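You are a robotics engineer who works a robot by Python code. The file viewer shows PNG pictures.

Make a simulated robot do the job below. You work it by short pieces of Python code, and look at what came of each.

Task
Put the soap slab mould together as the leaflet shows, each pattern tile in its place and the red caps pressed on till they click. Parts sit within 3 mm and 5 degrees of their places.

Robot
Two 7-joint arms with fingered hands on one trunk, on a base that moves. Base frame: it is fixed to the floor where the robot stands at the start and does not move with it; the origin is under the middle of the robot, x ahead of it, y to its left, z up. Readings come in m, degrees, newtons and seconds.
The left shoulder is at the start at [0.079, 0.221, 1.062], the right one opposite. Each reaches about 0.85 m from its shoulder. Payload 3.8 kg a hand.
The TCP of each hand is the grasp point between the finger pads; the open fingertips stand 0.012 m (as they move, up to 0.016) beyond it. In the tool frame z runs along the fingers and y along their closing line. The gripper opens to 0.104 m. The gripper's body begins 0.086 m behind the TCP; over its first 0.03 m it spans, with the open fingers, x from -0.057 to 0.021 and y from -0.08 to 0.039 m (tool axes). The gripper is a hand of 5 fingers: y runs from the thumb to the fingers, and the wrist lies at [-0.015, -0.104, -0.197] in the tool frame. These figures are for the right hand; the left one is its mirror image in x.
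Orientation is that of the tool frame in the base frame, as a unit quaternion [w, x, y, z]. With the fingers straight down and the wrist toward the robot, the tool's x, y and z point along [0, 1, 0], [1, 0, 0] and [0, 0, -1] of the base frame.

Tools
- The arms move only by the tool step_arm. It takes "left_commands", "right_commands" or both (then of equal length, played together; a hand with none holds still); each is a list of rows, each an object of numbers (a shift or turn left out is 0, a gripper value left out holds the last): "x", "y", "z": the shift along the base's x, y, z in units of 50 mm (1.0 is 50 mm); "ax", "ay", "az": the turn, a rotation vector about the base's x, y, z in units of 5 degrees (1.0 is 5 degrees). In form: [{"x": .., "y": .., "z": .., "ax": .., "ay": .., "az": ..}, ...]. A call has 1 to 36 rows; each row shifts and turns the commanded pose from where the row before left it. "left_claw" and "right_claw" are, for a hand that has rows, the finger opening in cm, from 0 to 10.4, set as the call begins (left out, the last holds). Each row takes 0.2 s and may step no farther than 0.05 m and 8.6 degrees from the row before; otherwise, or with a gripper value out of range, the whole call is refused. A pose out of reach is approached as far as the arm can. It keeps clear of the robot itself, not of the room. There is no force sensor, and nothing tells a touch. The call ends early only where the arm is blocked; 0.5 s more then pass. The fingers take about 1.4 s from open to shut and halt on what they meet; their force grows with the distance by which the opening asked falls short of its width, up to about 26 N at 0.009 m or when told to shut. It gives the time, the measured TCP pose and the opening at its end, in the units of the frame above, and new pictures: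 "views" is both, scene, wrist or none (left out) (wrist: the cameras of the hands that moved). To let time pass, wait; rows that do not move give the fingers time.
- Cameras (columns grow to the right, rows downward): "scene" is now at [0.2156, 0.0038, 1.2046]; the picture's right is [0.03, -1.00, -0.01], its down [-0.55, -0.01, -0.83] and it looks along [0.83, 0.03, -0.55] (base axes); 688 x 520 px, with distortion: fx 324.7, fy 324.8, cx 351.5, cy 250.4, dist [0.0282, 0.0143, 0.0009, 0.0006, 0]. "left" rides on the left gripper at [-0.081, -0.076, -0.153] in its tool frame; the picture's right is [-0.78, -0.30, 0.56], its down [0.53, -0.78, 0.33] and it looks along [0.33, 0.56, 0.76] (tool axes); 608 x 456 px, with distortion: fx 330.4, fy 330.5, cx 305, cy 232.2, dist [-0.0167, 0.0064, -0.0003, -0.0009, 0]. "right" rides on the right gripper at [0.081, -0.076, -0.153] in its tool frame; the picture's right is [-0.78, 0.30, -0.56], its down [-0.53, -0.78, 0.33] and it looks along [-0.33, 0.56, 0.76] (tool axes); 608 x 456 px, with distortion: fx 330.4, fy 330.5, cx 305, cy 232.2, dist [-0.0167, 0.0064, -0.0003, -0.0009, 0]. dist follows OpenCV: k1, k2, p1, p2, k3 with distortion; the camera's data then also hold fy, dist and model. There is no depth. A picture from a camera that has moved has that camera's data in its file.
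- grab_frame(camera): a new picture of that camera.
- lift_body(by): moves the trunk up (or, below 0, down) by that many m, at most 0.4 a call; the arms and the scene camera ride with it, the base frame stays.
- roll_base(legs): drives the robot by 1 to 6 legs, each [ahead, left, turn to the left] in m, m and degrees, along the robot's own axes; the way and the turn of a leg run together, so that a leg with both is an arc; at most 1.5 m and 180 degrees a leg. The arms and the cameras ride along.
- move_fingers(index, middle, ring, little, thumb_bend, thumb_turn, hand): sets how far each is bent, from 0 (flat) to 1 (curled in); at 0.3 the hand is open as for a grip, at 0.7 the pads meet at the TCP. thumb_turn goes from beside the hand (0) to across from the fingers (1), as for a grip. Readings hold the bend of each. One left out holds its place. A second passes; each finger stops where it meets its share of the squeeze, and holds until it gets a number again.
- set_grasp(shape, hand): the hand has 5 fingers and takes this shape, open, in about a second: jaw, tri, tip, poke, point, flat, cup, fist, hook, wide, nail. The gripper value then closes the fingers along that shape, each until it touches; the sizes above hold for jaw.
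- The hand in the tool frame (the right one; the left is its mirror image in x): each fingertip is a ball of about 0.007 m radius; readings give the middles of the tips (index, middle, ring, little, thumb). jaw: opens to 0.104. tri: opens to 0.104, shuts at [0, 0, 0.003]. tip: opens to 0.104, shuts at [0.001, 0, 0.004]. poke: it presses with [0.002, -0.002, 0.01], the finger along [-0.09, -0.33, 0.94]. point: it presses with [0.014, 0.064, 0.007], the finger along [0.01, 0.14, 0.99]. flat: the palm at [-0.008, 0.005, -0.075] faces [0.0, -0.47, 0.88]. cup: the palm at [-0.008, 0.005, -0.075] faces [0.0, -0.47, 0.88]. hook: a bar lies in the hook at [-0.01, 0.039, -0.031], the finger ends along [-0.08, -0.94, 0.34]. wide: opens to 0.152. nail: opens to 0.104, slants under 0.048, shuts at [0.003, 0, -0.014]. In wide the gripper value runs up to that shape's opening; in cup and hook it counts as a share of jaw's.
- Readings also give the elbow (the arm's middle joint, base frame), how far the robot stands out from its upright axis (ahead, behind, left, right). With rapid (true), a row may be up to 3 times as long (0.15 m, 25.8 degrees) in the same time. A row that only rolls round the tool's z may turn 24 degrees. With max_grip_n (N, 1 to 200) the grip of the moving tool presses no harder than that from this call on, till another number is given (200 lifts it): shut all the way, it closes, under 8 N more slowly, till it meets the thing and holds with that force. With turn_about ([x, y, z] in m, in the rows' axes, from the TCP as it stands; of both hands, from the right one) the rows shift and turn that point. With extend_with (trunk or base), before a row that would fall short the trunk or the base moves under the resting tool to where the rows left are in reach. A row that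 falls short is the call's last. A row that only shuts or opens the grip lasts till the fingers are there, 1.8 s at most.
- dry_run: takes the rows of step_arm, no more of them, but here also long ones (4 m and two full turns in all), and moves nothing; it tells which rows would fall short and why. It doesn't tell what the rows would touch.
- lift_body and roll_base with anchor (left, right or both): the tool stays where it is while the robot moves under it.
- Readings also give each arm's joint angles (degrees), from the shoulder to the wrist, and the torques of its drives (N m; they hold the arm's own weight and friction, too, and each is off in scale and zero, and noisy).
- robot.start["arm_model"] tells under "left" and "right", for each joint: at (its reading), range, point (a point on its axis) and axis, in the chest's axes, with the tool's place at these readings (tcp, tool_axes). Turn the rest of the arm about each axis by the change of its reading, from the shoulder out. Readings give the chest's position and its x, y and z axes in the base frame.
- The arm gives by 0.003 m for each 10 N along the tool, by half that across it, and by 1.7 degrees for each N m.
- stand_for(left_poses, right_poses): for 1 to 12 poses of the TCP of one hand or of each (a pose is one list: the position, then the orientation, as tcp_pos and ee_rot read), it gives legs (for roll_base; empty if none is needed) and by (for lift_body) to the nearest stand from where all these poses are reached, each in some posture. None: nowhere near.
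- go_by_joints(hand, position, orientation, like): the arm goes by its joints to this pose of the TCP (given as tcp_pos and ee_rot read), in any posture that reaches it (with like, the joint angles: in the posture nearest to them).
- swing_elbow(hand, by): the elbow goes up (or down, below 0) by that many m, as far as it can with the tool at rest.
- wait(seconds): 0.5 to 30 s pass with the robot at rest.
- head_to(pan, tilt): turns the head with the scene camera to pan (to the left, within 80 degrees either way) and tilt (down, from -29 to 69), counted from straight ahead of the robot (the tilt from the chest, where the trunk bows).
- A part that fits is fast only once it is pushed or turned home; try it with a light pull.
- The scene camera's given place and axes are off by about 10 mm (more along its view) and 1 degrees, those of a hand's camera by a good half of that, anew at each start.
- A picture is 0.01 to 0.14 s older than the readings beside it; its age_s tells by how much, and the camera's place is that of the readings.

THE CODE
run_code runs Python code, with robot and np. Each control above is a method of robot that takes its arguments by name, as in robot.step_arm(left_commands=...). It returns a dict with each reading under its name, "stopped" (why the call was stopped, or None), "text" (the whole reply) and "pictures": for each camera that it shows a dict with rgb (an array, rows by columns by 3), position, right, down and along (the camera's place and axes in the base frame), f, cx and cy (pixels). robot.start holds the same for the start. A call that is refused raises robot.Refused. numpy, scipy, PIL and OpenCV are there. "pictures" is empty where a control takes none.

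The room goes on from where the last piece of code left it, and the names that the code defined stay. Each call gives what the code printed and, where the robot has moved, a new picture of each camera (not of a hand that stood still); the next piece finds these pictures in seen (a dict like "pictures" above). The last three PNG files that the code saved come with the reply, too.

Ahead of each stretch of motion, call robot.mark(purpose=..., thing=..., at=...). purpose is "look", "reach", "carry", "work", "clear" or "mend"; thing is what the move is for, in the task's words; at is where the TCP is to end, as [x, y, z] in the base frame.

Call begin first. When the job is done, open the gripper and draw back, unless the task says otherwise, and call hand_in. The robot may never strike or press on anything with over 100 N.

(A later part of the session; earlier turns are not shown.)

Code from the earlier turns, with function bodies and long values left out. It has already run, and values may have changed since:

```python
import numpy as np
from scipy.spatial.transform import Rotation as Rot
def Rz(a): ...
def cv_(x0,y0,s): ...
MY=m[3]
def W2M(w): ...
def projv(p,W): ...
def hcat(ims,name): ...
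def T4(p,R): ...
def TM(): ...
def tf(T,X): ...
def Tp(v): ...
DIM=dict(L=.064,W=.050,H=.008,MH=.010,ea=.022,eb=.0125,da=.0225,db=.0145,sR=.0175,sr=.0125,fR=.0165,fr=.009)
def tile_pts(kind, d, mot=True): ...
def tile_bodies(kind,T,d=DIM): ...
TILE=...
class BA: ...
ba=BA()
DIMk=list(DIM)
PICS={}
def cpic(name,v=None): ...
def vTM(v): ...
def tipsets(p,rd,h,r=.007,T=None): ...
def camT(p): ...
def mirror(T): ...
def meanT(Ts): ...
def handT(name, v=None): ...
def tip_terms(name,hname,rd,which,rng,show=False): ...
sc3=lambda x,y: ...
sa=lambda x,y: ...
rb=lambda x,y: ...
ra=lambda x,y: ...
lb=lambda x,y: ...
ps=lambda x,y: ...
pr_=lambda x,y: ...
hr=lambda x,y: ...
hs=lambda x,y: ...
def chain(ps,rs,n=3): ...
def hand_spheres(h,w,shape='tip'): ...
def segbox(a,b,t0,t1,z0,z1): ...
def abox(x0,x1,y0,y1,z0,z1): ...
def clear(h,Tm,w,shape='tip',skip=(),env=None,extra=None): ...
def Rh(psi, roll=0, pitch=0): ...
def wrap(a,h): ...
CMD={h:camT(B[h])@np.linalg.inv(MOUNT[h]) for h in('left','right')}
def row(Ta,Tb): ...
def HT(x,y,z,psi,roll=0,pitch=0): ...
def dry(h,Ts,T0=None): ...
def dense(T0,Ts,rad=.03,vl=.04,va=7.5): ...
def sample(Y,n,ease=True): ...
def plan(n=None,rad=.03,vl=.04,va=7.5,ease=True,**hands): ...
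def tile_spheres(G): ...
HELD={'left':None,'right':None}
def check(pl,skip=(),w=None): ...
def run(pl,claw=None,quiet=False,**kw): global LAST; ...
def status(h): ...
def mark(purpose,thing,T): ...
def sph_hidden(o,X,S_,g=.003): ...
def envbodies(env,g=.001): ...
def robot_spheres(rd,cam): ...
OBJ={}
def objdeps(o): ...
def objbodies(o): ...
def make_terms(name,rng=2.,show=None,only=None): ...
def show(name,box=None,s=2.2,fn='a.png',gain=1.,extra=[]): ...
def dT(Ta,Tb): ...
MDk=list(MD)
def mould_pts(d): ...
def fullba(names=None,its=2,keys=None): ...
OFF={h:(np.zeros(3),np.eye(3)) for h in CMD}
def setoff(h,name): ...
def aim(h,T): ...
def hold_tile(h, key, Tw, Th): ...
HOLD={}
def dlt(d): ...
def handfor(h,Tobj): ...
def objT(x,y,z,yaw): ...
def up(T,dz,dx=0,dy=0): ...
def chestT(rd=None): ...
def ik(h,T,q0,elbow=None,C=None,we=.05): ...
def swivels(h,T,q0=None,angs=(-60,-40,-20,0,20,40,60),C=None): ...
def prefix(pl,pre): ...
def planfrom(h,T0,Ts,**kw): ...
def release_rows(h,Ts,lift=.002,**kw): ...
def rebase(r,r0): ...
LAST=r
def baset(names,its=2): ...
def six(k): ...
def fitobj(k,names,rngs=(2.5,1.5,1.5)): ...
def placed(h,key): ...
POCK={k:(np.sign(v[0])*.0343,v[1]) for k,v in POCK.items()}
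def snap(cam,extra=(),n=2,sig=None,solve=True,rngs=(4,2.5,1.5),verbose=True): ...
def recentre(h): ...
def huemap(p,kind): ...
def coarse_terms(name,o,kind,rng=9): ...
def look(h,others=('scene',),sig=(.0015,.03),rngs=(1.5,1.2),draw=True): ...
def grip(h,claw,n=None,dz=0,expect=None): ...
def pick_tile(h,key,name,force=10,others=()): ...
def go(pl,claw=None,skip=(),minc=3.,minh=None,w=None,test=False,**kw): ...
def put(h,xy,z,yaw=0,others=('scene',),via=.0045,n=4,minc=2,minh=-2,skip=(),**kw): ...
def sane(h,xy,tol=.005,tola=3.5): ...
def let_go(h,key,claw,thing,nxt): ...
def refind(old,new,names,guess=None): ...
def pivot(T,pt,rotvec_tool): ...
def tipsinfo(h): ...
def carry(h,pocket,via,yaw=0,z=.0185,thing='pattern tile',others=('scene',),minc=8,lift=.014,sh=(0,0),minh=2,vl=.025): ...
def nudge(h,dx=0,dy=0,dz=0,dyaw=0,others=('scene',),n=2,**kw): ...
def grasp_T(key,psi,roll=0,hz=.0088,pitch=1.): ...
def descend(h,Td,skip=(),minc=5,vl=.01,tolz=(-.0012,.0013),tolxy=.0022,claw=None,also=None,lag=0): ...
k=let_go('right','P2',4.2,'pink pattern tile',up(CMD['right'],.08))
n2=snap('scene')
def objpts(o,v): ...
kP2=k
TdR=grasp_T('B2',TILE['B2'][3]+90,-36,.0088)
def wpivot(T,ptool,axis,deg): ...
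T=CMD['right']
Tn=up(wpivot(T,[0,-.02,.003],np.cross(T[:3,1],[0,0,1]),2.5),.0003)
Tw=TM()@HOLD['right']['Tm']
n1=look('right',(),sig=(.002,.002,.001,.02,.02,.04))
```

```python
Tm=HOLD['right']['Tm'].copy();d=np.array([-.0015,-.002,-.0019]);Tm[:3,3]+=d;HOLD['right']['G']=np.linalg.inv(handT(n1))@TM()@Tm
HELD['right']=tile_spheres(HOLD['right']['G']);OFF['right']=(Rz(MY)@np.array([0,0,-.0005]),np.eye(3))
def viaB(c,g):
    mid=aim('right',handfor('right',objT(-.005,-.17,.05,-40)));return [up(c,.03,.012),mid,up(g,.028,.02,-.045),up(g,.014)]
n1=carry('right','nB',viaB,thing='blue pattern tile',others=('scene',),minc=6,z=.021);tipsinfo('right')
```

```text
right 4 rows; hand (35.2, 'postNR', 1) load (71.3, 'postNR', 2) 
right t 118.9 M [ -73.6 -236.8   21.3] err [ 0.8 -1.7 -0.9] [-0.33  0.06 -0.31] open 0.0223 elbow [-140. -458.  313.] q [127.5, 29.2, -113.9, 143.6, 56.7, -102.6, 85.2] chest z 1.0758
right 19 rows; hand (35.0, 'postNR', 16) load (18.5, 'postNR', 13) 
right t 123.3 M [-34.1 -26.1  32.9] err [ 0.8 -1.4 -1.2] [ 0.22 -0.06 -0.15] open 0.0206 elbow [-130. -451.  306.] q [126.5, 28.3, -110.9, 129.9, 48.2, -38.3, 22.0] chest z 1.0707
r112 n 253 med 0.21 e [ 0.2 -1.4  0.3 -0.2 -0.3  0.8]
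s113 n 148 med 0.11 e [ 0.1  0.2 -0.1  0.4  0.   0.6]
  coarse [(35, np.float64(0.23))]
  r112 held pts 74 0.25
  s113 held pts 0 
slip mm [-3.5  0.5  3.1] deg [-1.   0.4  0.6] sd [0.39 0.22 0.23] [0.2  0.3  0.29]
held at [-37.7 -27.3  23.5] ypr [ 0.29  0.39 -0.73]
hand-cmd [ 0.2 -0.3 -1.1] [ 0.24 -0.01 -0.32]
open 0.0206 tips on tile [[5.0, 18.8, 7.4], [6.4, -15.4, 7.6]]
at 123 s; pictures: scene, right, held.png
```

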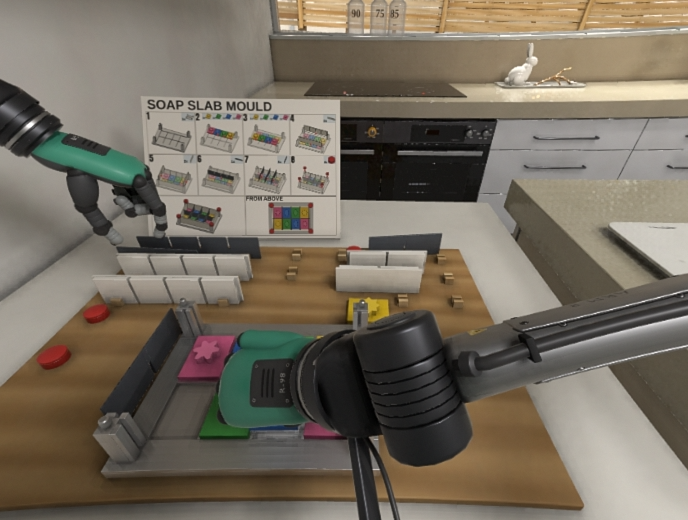

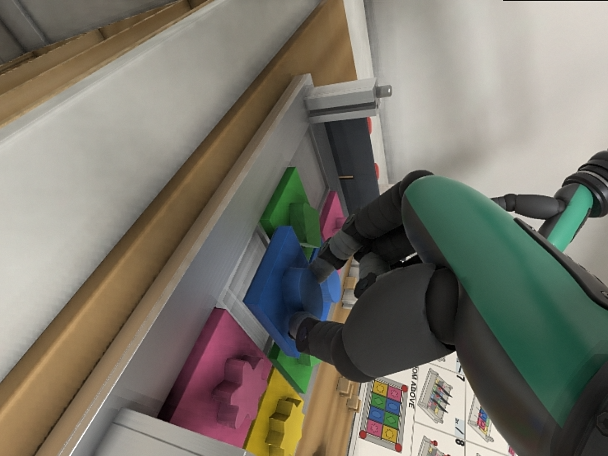

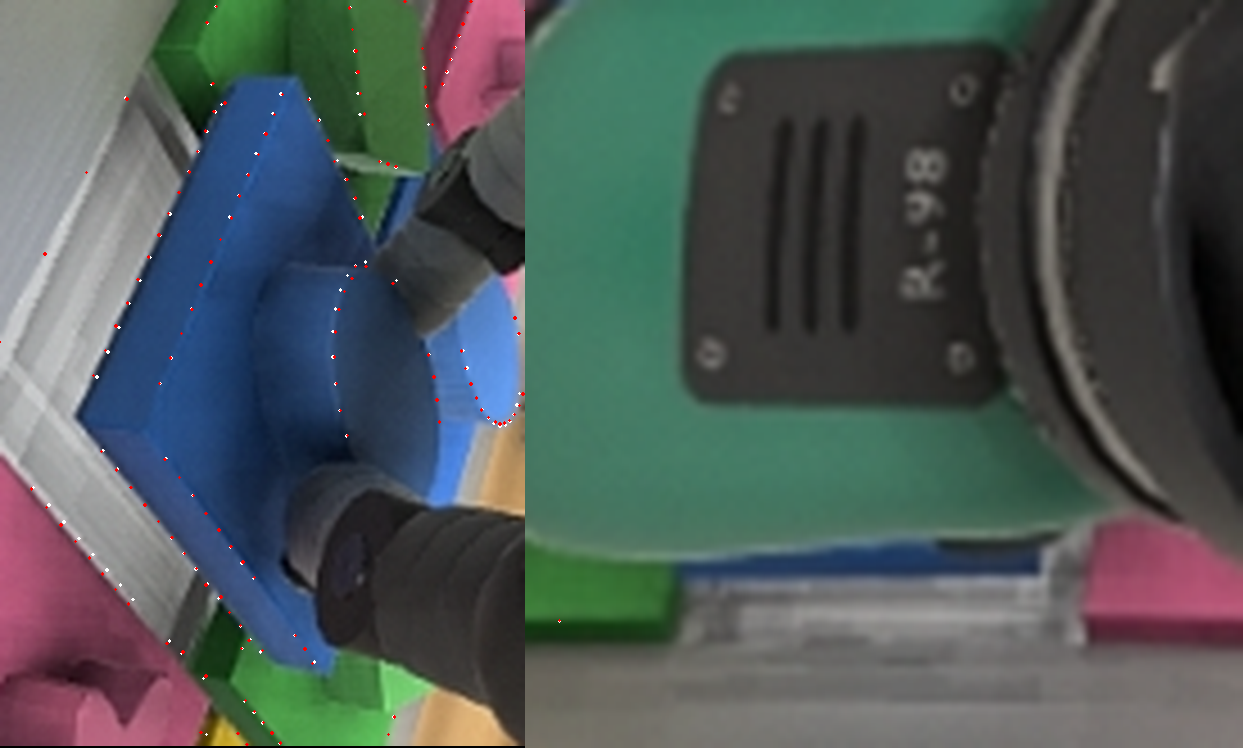

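```python
ba.par('tH',[.0098],.001)
kk='h112';OBJ[kk]['pts']=lambda v:tile_pts('B',{**DIM,'H':v['tH'][0]});OBJ[kk]['bodies']=lambda T:tile_bodies('B',T,{**DIM,'H':ba.v['tH'][0]});OBJ[kk]['deps']=[kk,'er112','tH']
ba.v[kk][:]=0;ba.pr[kk]=(np.zeros(6),np.array([.004]*3+[.04]*3))
PICS['s113']['sph']=PICS['s113']['sph']*np.array([1,1,1,.55])
for rng in(3,2,1.5,1.2):
    ba.solve([(f,list(dict.fromkeys(d)),r_) for nm in('r112','s113') for f,d,r_ in make_terms(nm,rng,only=[kk])],[kk,'tH'])
    Tm=np.linalg.inv(TM())@OBJ[kk]['T'](ba.v);print(ba.v['tH'],(Tm[:3,3]*1000).round(1),Rot.from_matrix(Tm[:3,:3]).as_euler('ZYX',degrees=True).round(2),[(len(t[0](ba.v)),np.median(np.abs(t[0](ba.v))*.4).round(2)) for nm in('r112','s113') for t in make_terms(nm,1.5,only=[kk])])
hcat([show('r112',(225,205,355,375),6,None,1.3),show('s113',(235,400,325,450),8,None,1.3)],'a.png')
```

```text
[0.0093] [-35.7 -28.9  21.6] [-1.99  1.51 -1.48] [(57, np.float64(0.3)), (23, np.float64(0.74))]
[0.0083] [-37.5 -30.3  23.1] [-2.01  1.08 -1.39] [(61, np.float64(0.48)), (28, np.float64(0.25))]
[0.0079] [-37.9 -30.3  23.1] [-1.26  1.54 -1.27] [(63, np.float64(0.25)), (28, np.float64(0.19))]
[0.0079] [-38.  -30.1  23.3] [-0.38  1.28 -0.65] [(62, np.float64(0.21)), (28, np.float64(0.24))]
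at 123 s; pictures: a.png
```

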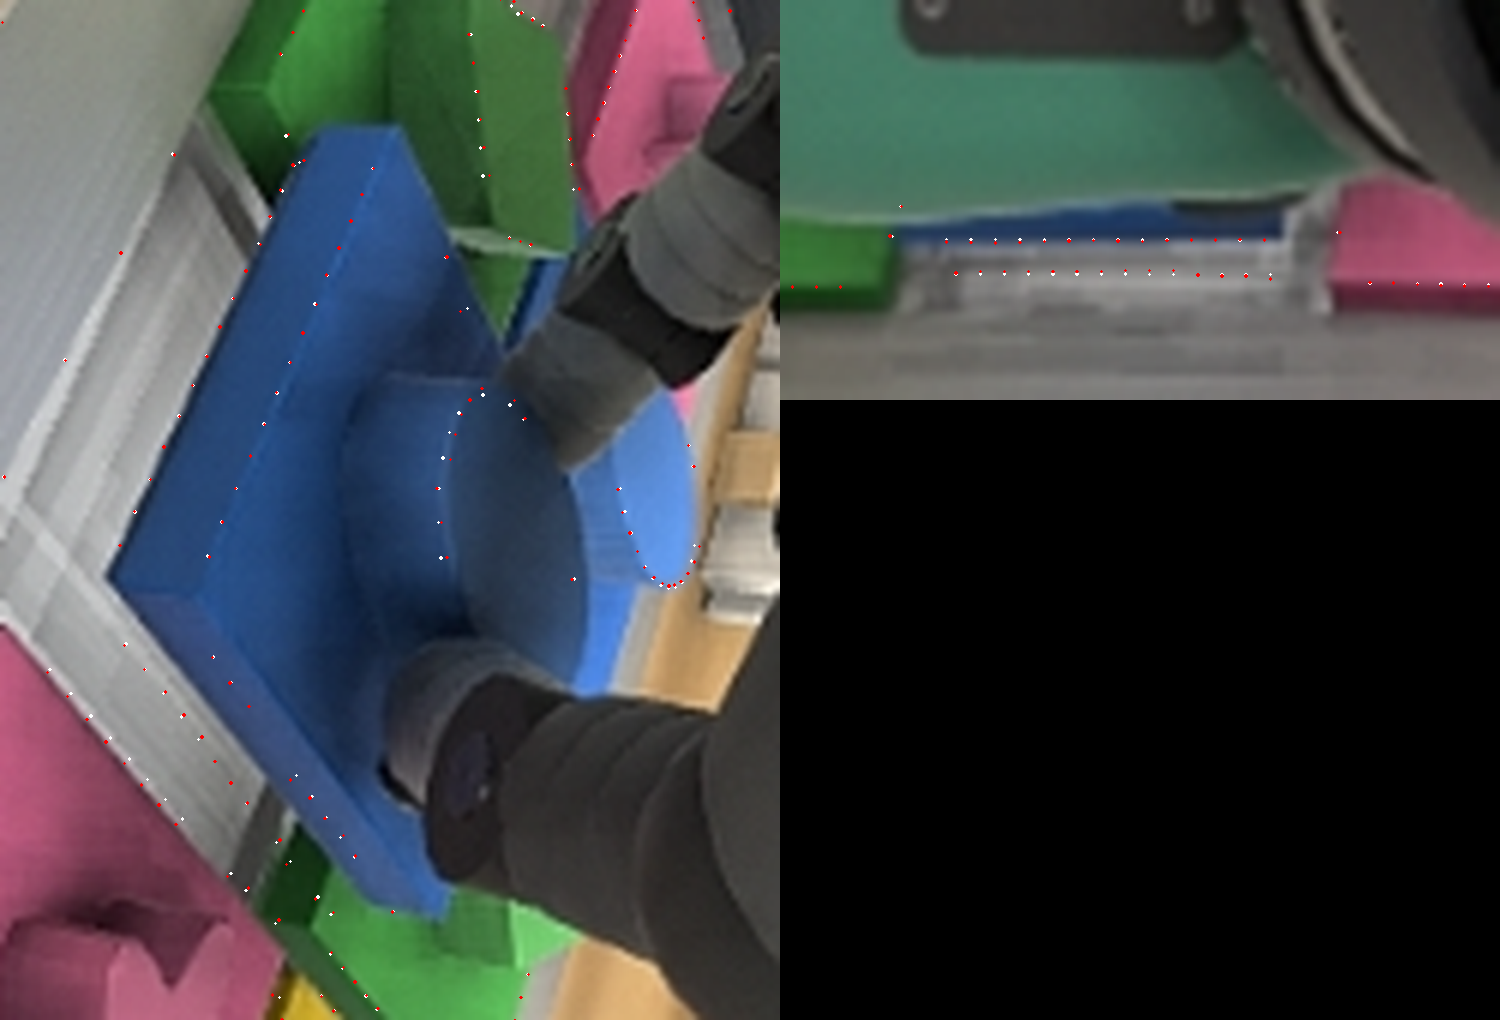

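```python
c1=cv_(225,205,6);c2=cv_(235,400,8);L2,W2=DIM['L']/2,DIM['W']/2
sgn=np.sign((np.linalg.inv(TM())@OBJ[kk]['T'](ba.v))[0,0])
def manual(v):
    T=OBJ[kk]['T'](v);H=v['tH'][0];f=lambda x,y,z:tf(T,[sgn*x,sgn*y,z]);p=cpic('r112',v);s=cpic('s113',v)
    o=[projv(p,f(*a))-c1(*b) for a,b in[((-L2,W2,0),(401,126)),((-L2,W2,-H),(320,127)),((-L2,-W2,0),(200,598)),((-L2,-W2,-H),(106,578)),((L2,-W2,0),(446,920)),((L2,-W2,-H),(378,906))]]
    o.append(projv(s,f(-L2,-W2,-H))-c2(1288-780,238));o.append([(projv(s,f(-L2,W2*.8,-H))-c2(900-780,241))[1]])
    return np.concatenate(o)/.4
ba.v[kk][:]=0;ba.solve([(manual,[kk,'tH'],False)],[kk,'tH'])
def rep():
    Tm=np.linalg.inv(TM())@OBJ[kk]['T'](ba.v);print(ba.v['tH'],(Tm[:3,3]*1000).round(1),Rot.from_matrix(Tm[:3,:3]).as_euler('ZYX',degrees=True).round(2),(manual(ba.v)*.4).round(1));return Tm
rep()
for rng in(1.2,1.2): ba.solve([(manual,[kk,'tH'],False)]+[(f,list(dict.fromkeys(d)),r_) for nm in('r112','s113') for f,d,r_ in make_terms(nm,rng,only=[kk])],[kk,'tH']);Tm=rep()
hcat([show('r112',(225,205,355,375),6,None,1.3),show('s113',(235,400,325,450),8,None,1.3)],'a.png')
```

```text
[0.0087] [-32.3 -24.7  21.5] [ 0.63 -0.76  0.52] [-0.   0.3  0.1 -0.1 -0.3 -0.4  0.3  0.9  0.6  0.1 -0.6 -0.1 -0.8  0.4  0.2]
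[0.0087] [-32.3 -24.8  21.5] [ 0.6  -0.53  0.58] [ 0.1  0.4  0.2 -0.  -0.3 -0.3  0.3  1.   0.2  0.2 -1.  -0.  -0.8  0.4  0.1]
[0.0086] [-32.3 -24.8  21.4] [ 0.6  -0.43  0.54] [ 0.1  0.5  0.3  0.  -0.3 -0.2  0.4  1.1  0.1  0.2 -1.   0.  -0.8  0.3  0.1]
at 123 s; pictures: a.png
```

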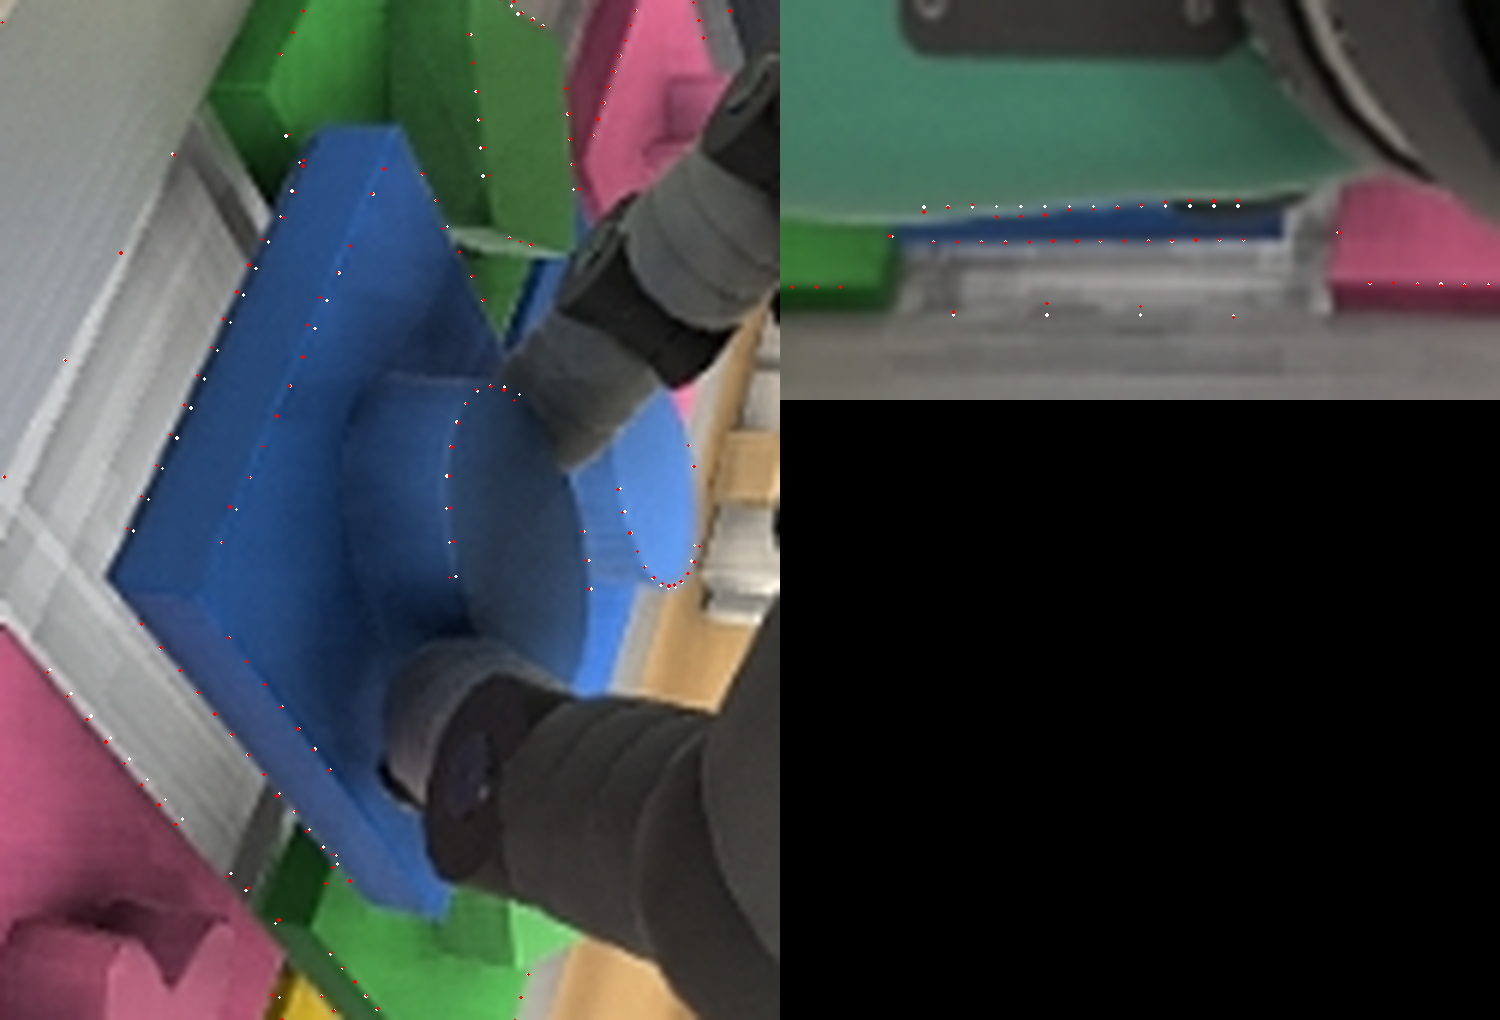

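```python
H_=HOLD['right'];H_['G']=np.linalg.inv(handT('r112'))@OBJ[kk]['T'](ba.v);H_['kind']='x';D9={**DIM,'H':.0087};H_['pts']=lambda v:tile_pts('B',D9);H_['bodies']=lambda T:tile_bodies('B',T,D9);setoff('right','r112');tipsinfo('right')
n1=put('right',POCK['nB'],.0062,others=(),via=.009,n=5,sig=(.0005,.03),rngs=(2,1.5,1.2))
```

```text
hand-cmd [ 0.2 -0.3 -1.1] [ 0.24 -0.01 -0.32]
open 0.0206 tips on tile [[-0.2, 16.6, 9.0], [1.0, -17.6, 10.0]]
right 5 rows; hand (33.4, 'postNR', 5) load (52.0, 'postNR', 3) 
right t 124.6 M [-37.  -27.4  19.2] err [-0.1 -0.2  0.3] [ 0.18  0.04 -0.19] open 0.0206 elbow [-130. -450.  298.] q [124.3, 27.9, -111.5, 129.9, 45.7, -39.4, 23.2] chest z 1.0707
r114 n 208 med 0.36 e [-0.7 -0.5  0.9  1.  -2.7  0.5]
  r114 held pts 48 0.26
slip mm [-0.5  0.1 -0.2] deg [0.1 0.1 0.1] sd [0.35 0.23 0.23] [0.23 0.37 0.37]
held at [-34.6 -26.7   6.3] ypr [ 0.24  0.23 -0.  ]
hand-cmd [ 0.4  0.4 -0.8] [ 0.18  0.1  -0.22]
at 125 s; pictures: scene, right, held.png
```

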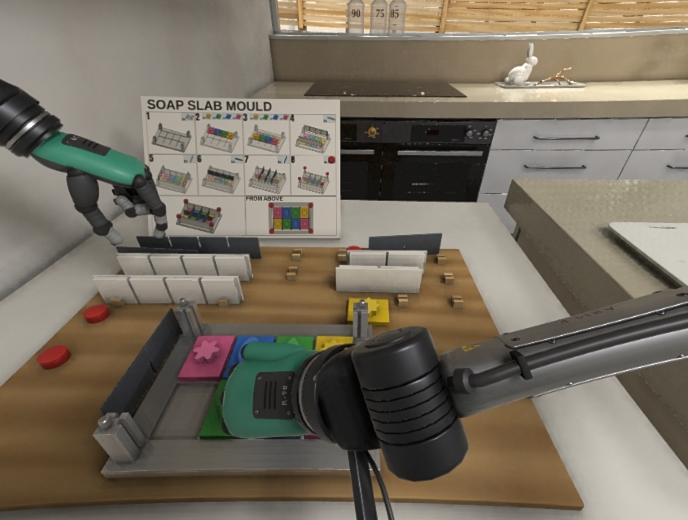

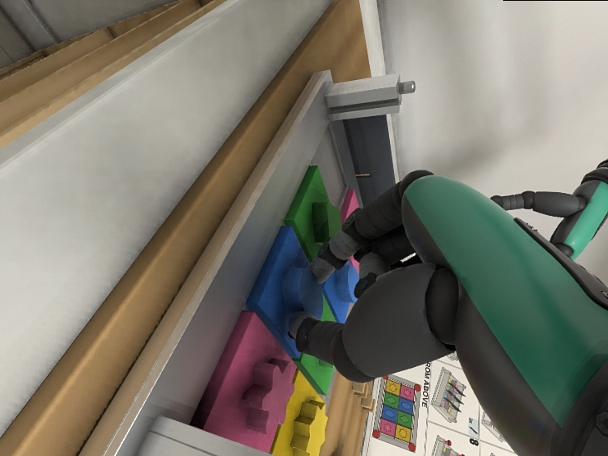

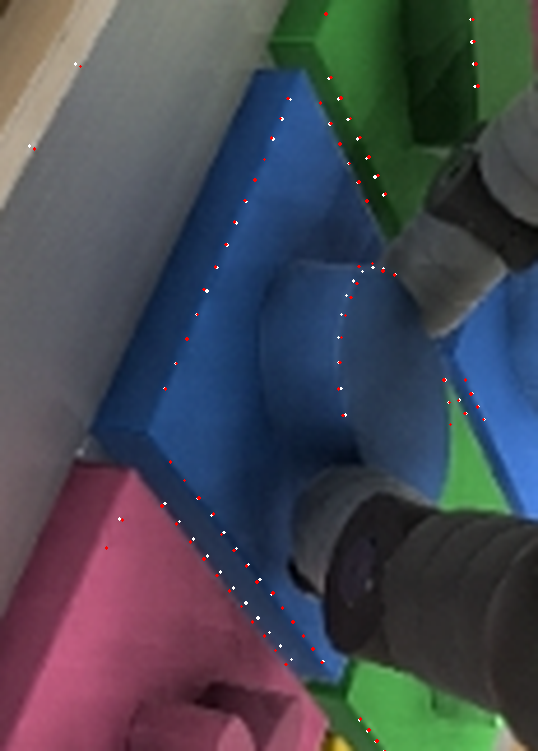

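```python
k=let_go('right','B2',3.3,'blue pattern tile',up(CMD['right'],.08))
ba.v[kP2][:]=[-.0343,-.0822,.0065,0,0,0];ba.pr[kP2]=(ba.v[kP2].copy(),np.array([.002,.002,.002,2,3,3]))
TdR=grasp_T('Y2',TILE['Y2'][3]+22.5,-3,.0092,pitch=0);OFF['right']=(Rz(MY)@np.array([0,-.0005,-.0003]),np.eye(3));Tg=aim('right',up(TdR,.02))
mark('reach','yellow pattern tile',TdR)
go(plan(right=[up(CMD['right'],.09,.015),up(Tg,.085,-.015,.01),up(Tg,.04),Tg],rad=.04),{'right':4.2},minc=8)
n1=snap('right');n2=snap('scene');n3=snap('left');fitobj(k,[n1,n2,n3]);fitobj(kP2,[n1,n2,n3]);setoff('right',n1)
```

```text
right t 126.1 M [-37.2 -27.4  19.5] err [-0.3 -0.2  0.6] [ 0.18  0.04 -0.19] open 0.0332 elbow [-130. -450.  298.] q [124.3, 27.9, -111.5, 129.9, 45.7, -39.4, 23.1] chest z 1.0707
tips [0.0001 0.0244 0.0047] [-0.0083 -0.0042 -0.0478] [-0.025  -0.0066 -0.0576] [ 0.0002 -0.0244  0.003 ] [0.57, 0.94, 0.96, 0.98, 0.57, 1.0]
right 11 rows; hand (20.2, 'postFR', 11) load (99, '', 0) 
right t 128.8 M [ 134.5 -134.9   26.1] err [ 1.6 -2.3 -1.1] [-0.01 -0.11 -0.33] open 0.0419 elbow [-107. -411.  237.] q [108.8, 19.8, -97.8, 59.9, 132.4, -74.1, -78.3] chest z 1.0742
r115 n 568 med 0.16 e [-0.8 -0.5 -0.8  1.6  1.6  0.1]
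s116 n 731 med 0.12 e [-0.1 -0.6 -0.2 -1.5  0.2 -0. ]
l117 n 462 med 0.26 e [ 0.4 -0.9 -0.8 -1.7 -0.4  1.6]
B2p114 [-35.2 -27.2   6.4] [-0.15 -0.01 -0.29] sd [0.05 0.06 0.05] [0.15 0.15 0.19] [np.float64(0.09), np.float64(0.1), np.float64(0.13)]
P2p105 [-34.3 -82.1   6.4] [-0.43 -0.07 -0.05] sd [0.06 0.08 0.09] [0.17 0.16 0.21] [np.float64(0.07), np.float64(0.1), np.float64(0.05)]
hand-cmd [ 0.2 -1.3 -2.5] [ 0.06 -0.03 -0.31]
at 129 s; pictures: scene, right
```

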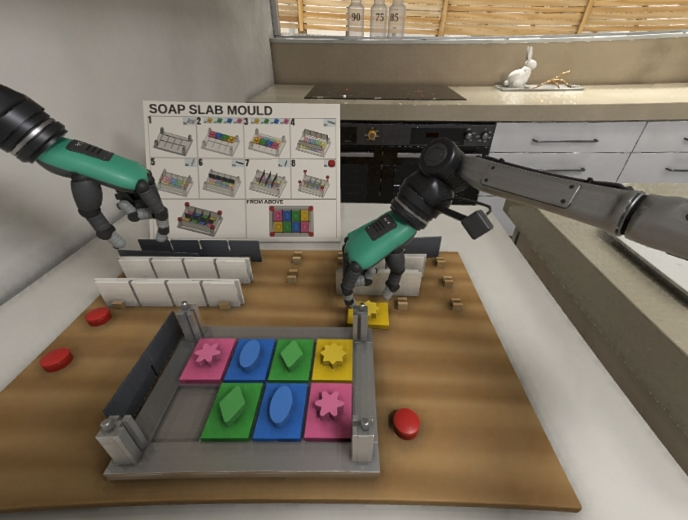

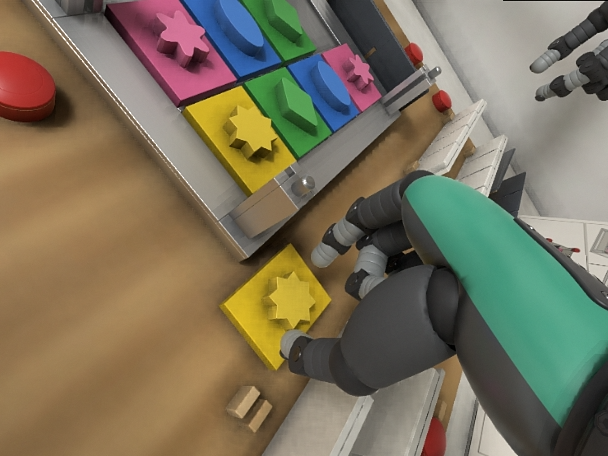

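```python
OFF['right']=(OFF['right'][0]*np.array([1,1,.65]),OFF['right'][1])
n1=descend('right',TdR);n1=pick_tile('right','Y2',n1,force=7,others=('scene',))
tp=tf(np.linalg.inv(HOLD['right']['G']),np.array(LAST['right_fingertips'])[[0,4]]);assert np.linalg.norm(tp[0,:2]-tp[1,:2])<.046
OFF['right']=(Rz(MY)@np.array([0,0,-.0005]),np.eye(3))
def viaY(c,g):
    f=lambda *a:aim('right',handfor('right',objT(*a)));return [f(.132,-.125,.036,87),f(.125,-.03,.043,82),f(.02,.03,.043,35),up(g,.024,.008,-.008),up(g,.012,.001,-.001)]
n1=carry('right','nY',viaY,thing='yellow pattern tile',others=('scene','left'),minc=6,sh=(.0015,-.002),z=.0195,minh=1.5);tipsinfo('right')
```

```text
right 4 rows; hand (15.6, 'rack4', 4) load (99, '', 0) 
right t 129.9 M [ 132.  -132.7    6.7] err [-0.7 -0.9 -1.9] [-0.1  -0.07 -0.18] open 0.0419 elbow [-104. -406.  227.] q [106.8, 19.4, -97.7, 59.5, 131.3, -73.0, -79.4] chest z 1.0742
r118 n 519 med 0.14 e [-1.3 -0.5 -0.8  1.4  0.1 -0.8]
at grasp [-0.1  1.8 -0.4] [ 0.07 -0.14  0.14]
right t 130.8 M [ 131.7 -132.4    7.2] err [-0.9 -0.6 -1.4] [-0.1  -0.07 -0.29] open 0.0274 elbow [-104. -406.  227.] q [106.8, 19.4, -97.7, 59.6, 131.4, -73.0, -79.4] chest z 1.0743
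tips [0.0001 0.0189 0.0046] [-0.0092 -0.0044 -0.0467] [-0.025  -0.0066 -0.0562] [ 0.0003 -0.0262  0.0033] [0.6, 0.93, 0.95, 0.96, 0.56, 1.0]
r119 n 458 med 0.15 e [-1.3 -0.4 -0.8  1.7 -0.1 -0.1]
s120 n 686 med 0.1 e [ 0.4 -0.5  0.1 -1.3 -0.7  0.9]
  coarse [(34, np.float64(0.21)), (19, np.float64(0.48))]
  r119 held pts 69 0.04
  s120 held pts 36 0.17
slip mm [ 0.4 -0.1 -0.6] deg [ 0.1 -0.1  0.1] sd [0.12 0.07 0.22] [0.27 0.21 0.14]
held at [ 133.5 -134.3   -6. ] ypr [87.3  -0.18  0.17]
hand-cmd [-0.2  0.7 -1.7] [ 0.16 -0.13 -0.21]
tips on tile [[20.7, 8.3, 8.3], [-21.1, -8.7, 9.7]]
right 4 rows; hand (17.2, 'postFR', 1) load (12.6, 'rack4', 1) 
right t 132.1 M [ 132.6 -132.5   20.5] err [-0.  -0.6 -2.1] [-0.1  -0.07 -0.18] open 0.0257 elbow [-104. -410.  237.] q [107.8, 19.6, -96.9, 59.8, 131.3, -74.2, -78.5] chest z 1.0742
right 22 rows; hand (20.4, 'postFR', 1) load (3.9, 'postNL', 22) 
right t 137.0 M [-30.5  82.   33.5] err [-0.9  0.3  0.5] [ 0.16  0.17 -0.16] open 0.0258 elbow [-125. -276.  333.] q [130.6, -6.9, -105.6, 97.7, 75.5, -65.8, 87.1] chest z 1.0703
r121 n 222 med 0.14 e [-1.   0.8  0.3  1.7 -0.1  0.8]
s122 n 169 med 0.11 e [ 0.1  0.3 -0.4  0.3  0.   0. ]
l123 n 277 med 0.22 e [ 2.1 -0.5  0.2 -0.6  2.5 -2.2]
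  coarse [(30, np.float64(0.17)), (15, np.float64(0.74)), (11, np.float64(0.24))]
  r121 held pts 32 0.61
  s122 held pts 23 0.12
  l123 held pts 6 0.49
slip mm [ 2.2 -1.6  0.3] deg [-3.1  1.7 -1. ] sd [0.11 0.14 0.19] [0.56 0.25 0.36]
held at [-31.1  79.   18.5] ypr [-1.14  1.72 -3.02]
hand-cmd [-0.4  0.1 -1.8] [ 0.08  0.07 -0.05]
open 0.0258 tips on tile [[19.8, 10.6, 10.0], [-21.1, -6.9, 8.5]]
at 137 s; pictures: scene, right, held.png
```

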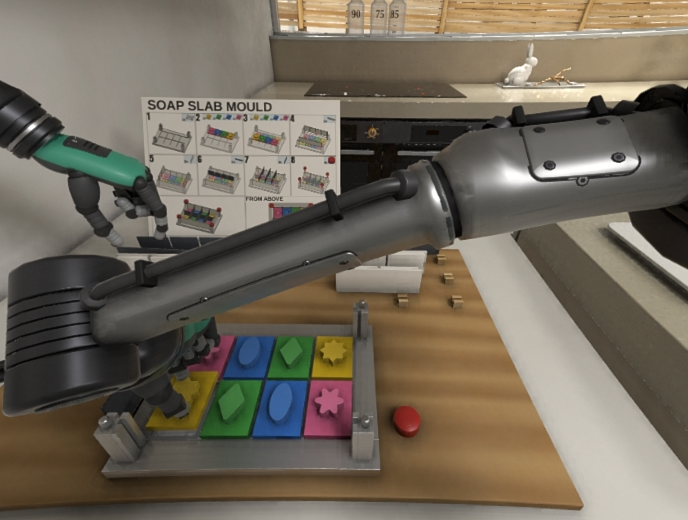

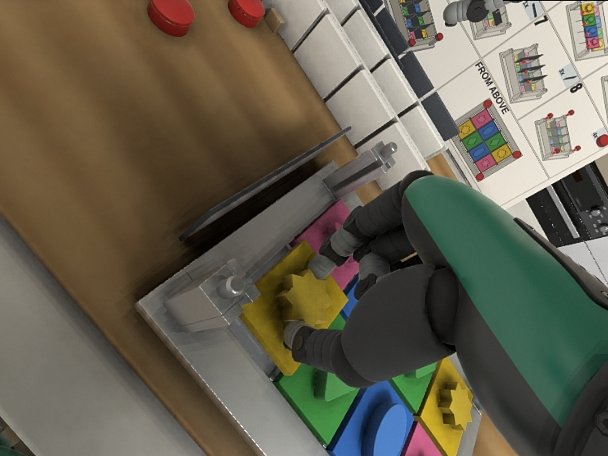

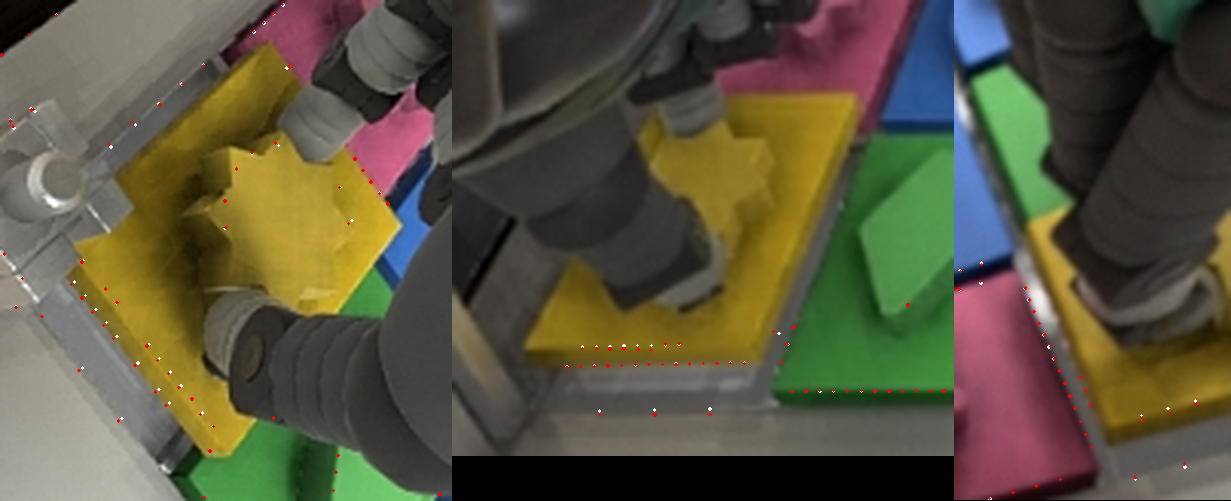

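```python
def refit(h,G0,names,sig=(.001,.03),rngs=(1.5,1.2,1.2),shrink=None):
    k=[o for o in PICS[names[0]]['objs'] if o[0]=='h'][0];hn=names[0];H_=HOLD[h]
    OBJ[k]['T']=lambda v:handT(hn,v)@G0@dlt(v[k]);ba.v[k][:]=0;ba.pr[k]=(np.zeros(6),np.array([sig[0]]*3+[sig[1]]*3))
    for rng in rngs:
        t=[]
        for nm in names: t+=[(f,list(dict.fromkeys(d)),rb_) for f,d,rb_ in make_terms(nm,1.5,only=[o for o in PICS[nm]['objs'] if o!=k])+make_terms(nm,rng,only=[k])]
        ba.solve(t,[k]+['e'+nm for nm in names])
    H_['G']=G0@dlt(ba.v[k]);T=handT(hn)@H_['G'];Tm=np.linalg.inv(TM())@T;H_['Tm']=Tm
    print([(len(t[0](ba.v)),np.median(np.abs(t[0](ba.v))*.4).round(2)) for nm in names for t in make_terms(nm,1.5,only=[k])])
    print('slip mm',(ba.v[k][:3]*1000).round(1),'deg',np.degrees(ba.v[k][3:]).round(1),'held at',(Tm[:3,3]*1000).round(1),'ypr',Rot.from_matrix(Tm[:3,:3]).as_euler('ZYX',degrees=True).round(2));setoff(h,hn)
    ims=[]
    for nm in names:
        p=cpic(nm);uv=projv(p,tf(T,H_['pts'](ba.v)[:,:3]));lo=np.maximum(uv.min(0)-15,0);hi=np.minimum(uv.max(0)+15,p['rgb'].shape[1::-1])
        if (hi-lo).min()>20: ims.append(show(nm,(*lo,*hi),min(8,(1600/max(2,len(names)))/(hi-lo).max()),None,1.5,[(uv,'blue')]))
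    hcat(ims,'held.png')
G119=np.linalg.inv(handT('r119'))@OBJ['h119']['T'](ba.v)
refit('right',G119,['r121','s122'],rngs=(2.5,1.5,1.2))
```

```text
[(44, np.float64(0.1)), (5, np.float64(1.07))]
slip mm [-0.   0.2  1.3] deg [ 0.3 -1.7  0.3] held at [-33.3  80.8  19.5] ypr [ 0.27 -1.61  0.39]
hand-cmd [-0.5  0.1 -1.8] [ 0.11  0.06 -0.05]
at 137 s; pictures: held.png
```

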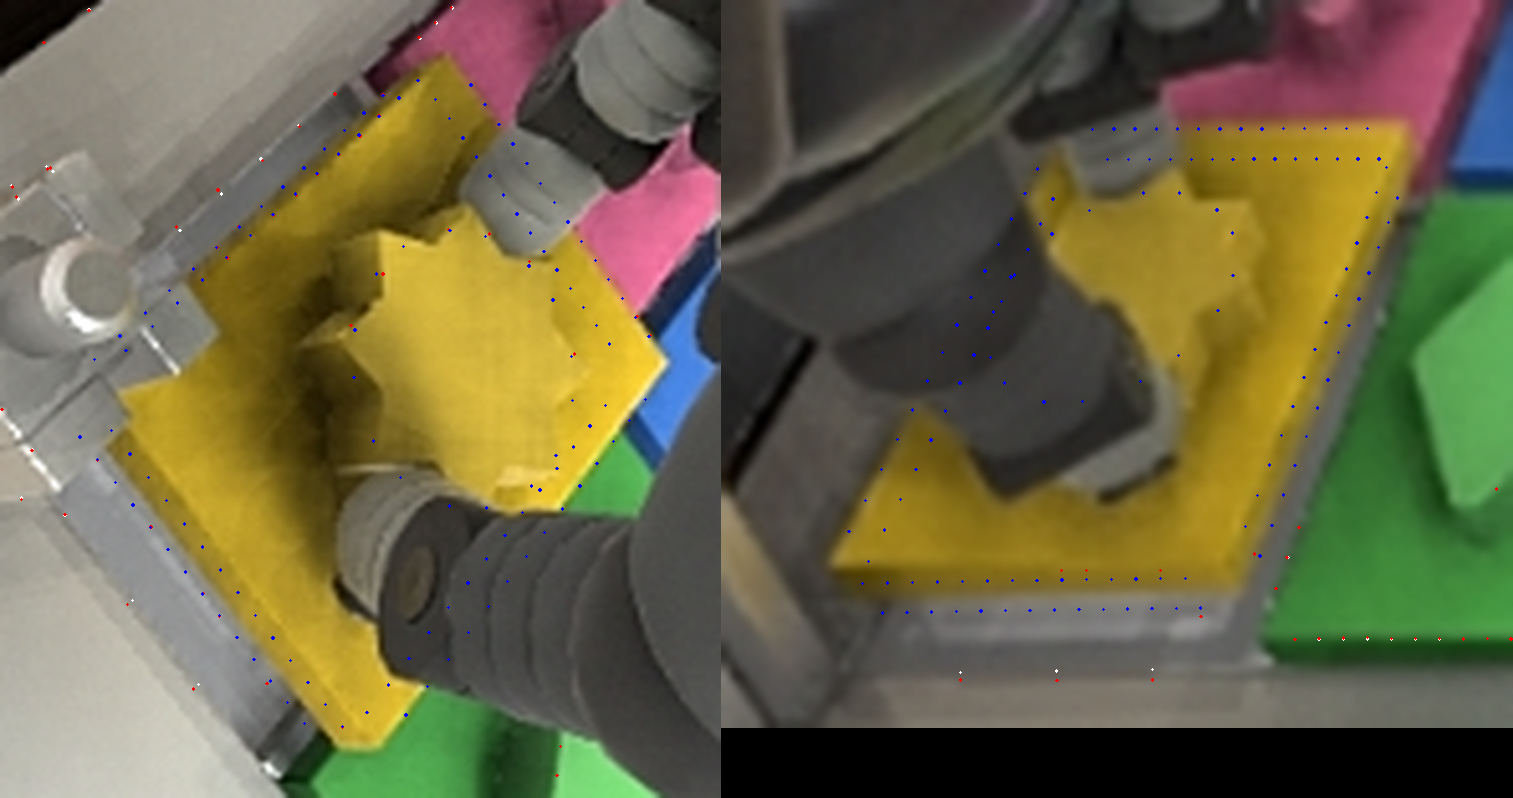

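```python
PICS['s122']['sph']=PICS['s122']['sph']*np.array([1,1,1,.6]);kk='h121'
for rng in(3,2.5,2,1.5):
    t=[]
    for nm,r_ in(('r121',1.5),('s122',rng)): t+=[(f,list(dict.fromkeys(d)),rb_) for f,d,rb_ in make_terms(nm,1.5,only=[o for o in PICS[nm]['objs'] if o!=kk])+make_terms(nm,r_,only=[kk])]
    ba.pr[kk]=(np.zeros(6),np.array([.002]*3+[.04]*3));ba.solve(t,[kk,'er121','es122'],fs=3 if rng>2 else 1)
    Tm=np.linalg.inv(TM())@OBJ[kk]['T'](ba.v);print((Tm[:3,3]*1000).round(1),Rot.from_matrix(Tm[:3,:3]).as_euler('ZYX',degrees=True).round(2),[(len(t[0](ba.v)),np.median(np.abs(t[0](ba.v))*.4).round(2)) for nm in('r121','s122') for t in make_terms(nm,1.5,only=[kk])],ba.v['er121']*1000,ba.v['es122']*1000)
hcat([show('r121',(200,200,400,456),3.8,None,1.5),show('s122',(120,350,260,480),6,None,1.5)],'a.png')
```

```text
[-33.   80.8  19.6] [-0.28 -1.66  0.2 ] [(44, np.float64(0.32)), (68, np.float64(0.3))] [-0.8447  0.8742  0.2269  2.3832 -0.0812  1.5177] [ 0.1569  0.5054 -0.2768  0.6299 -0.6685 -0.5017]
[-33.   80.8  19.6] [-0.31 -1.3   0.48] [(47, np.float64(0.42)), (73, np.float64(0.3))] [-0.8509  0.8667  0.2692  2.3004  0.0372  1.6336] [ 0.0255  0.6077 -0.3776  0.9522 -0.5454 -0.9736]
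[-32.2  80.8  19.4] [-0.27 -0.27  0.39] [(58, np.float64(0.2)), (76, np.float64(0.24))] [-0.8719  0.8363  0.2092  2.1951 -0.1295  1.3424] [-0.1726  0.1094 -0.226  -0.2119 -0.0862 -1.1642]
[-32.   80.8  19.2] [-0.22 -0.26  0.13] [(58, np.float64(0.21)), (76, np.float64(0.17))] [-0.8514  0.8175  0.1909  2.1469 -0.2487  1.3094] [-0.1701  0.1873 -0.2463 -0.0267 -0.0783 -1.1347]
at 137 s; pictures: a.png
```

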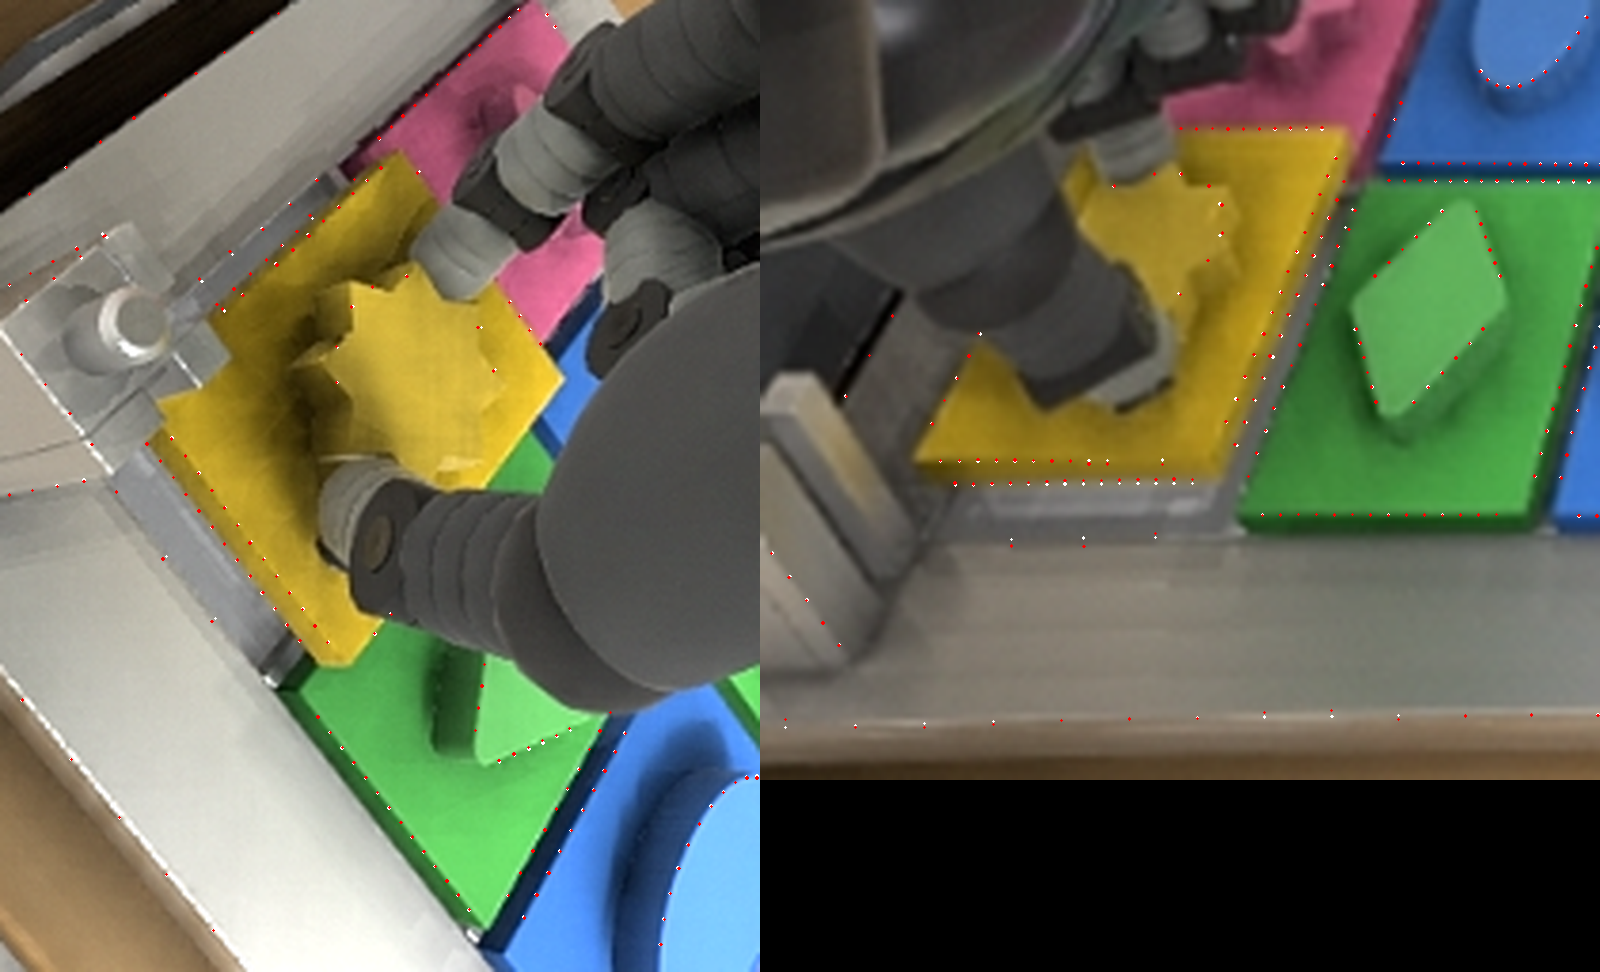

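```python
H_=HOLD['right'];H_['G']=np.linalg.inv(handT('r121'))@OBJ[kk]['T'](ba.v);H_['kind']='x';setoff('right','r121')
n1=put('right',POCK['nY'],.0062,others=('scene',),via=.007,sig=(.0007,.03),rngs=(2,1.5,1.2))
```

```text
hand-cmd [-0.5  0.1 -1.7] [ 0.14  0.05 -0.06]
right 4 rows; hand (23.0, 'postNL', 4) load (1.1, 'postNL', 2) 
right t 138.2 M [-33.2  81.5  19.9] err [-1.3 -2.  -0. ] [ 0.09  0.02 -0.39] open 0.0259 elbow [-108. -275.  297.] q [122.7, -6.2, -102.4, 97.7, 68.7, -70.9, 86.6] chest z 1.0715
r124 n 195 med 0.14 e [0.5 0.6 0.7 4.2 1.3 1. ]
s125 n 102 med 0.13 e [ 0.2  0.2 -0.2  0.7 -0.5 -0.3]
  r124 held pts 36 0.05
  s125 held pts 0 
slip mm [ 0.2 -0.1 -0.4] deg [0.3 0.1 0.3] sd [0.23 0.12 0.36] [0.47 0.26 0.28]
held at [-34.8  82.2   6.1] ypr [ 0.05 -0.19  0.4 ]
hand-cmd [-1.2 -0.1 -1.4] [ 0.2  -0.19 -0.27]
at 138 s; pictures: scene, right, held.png
```

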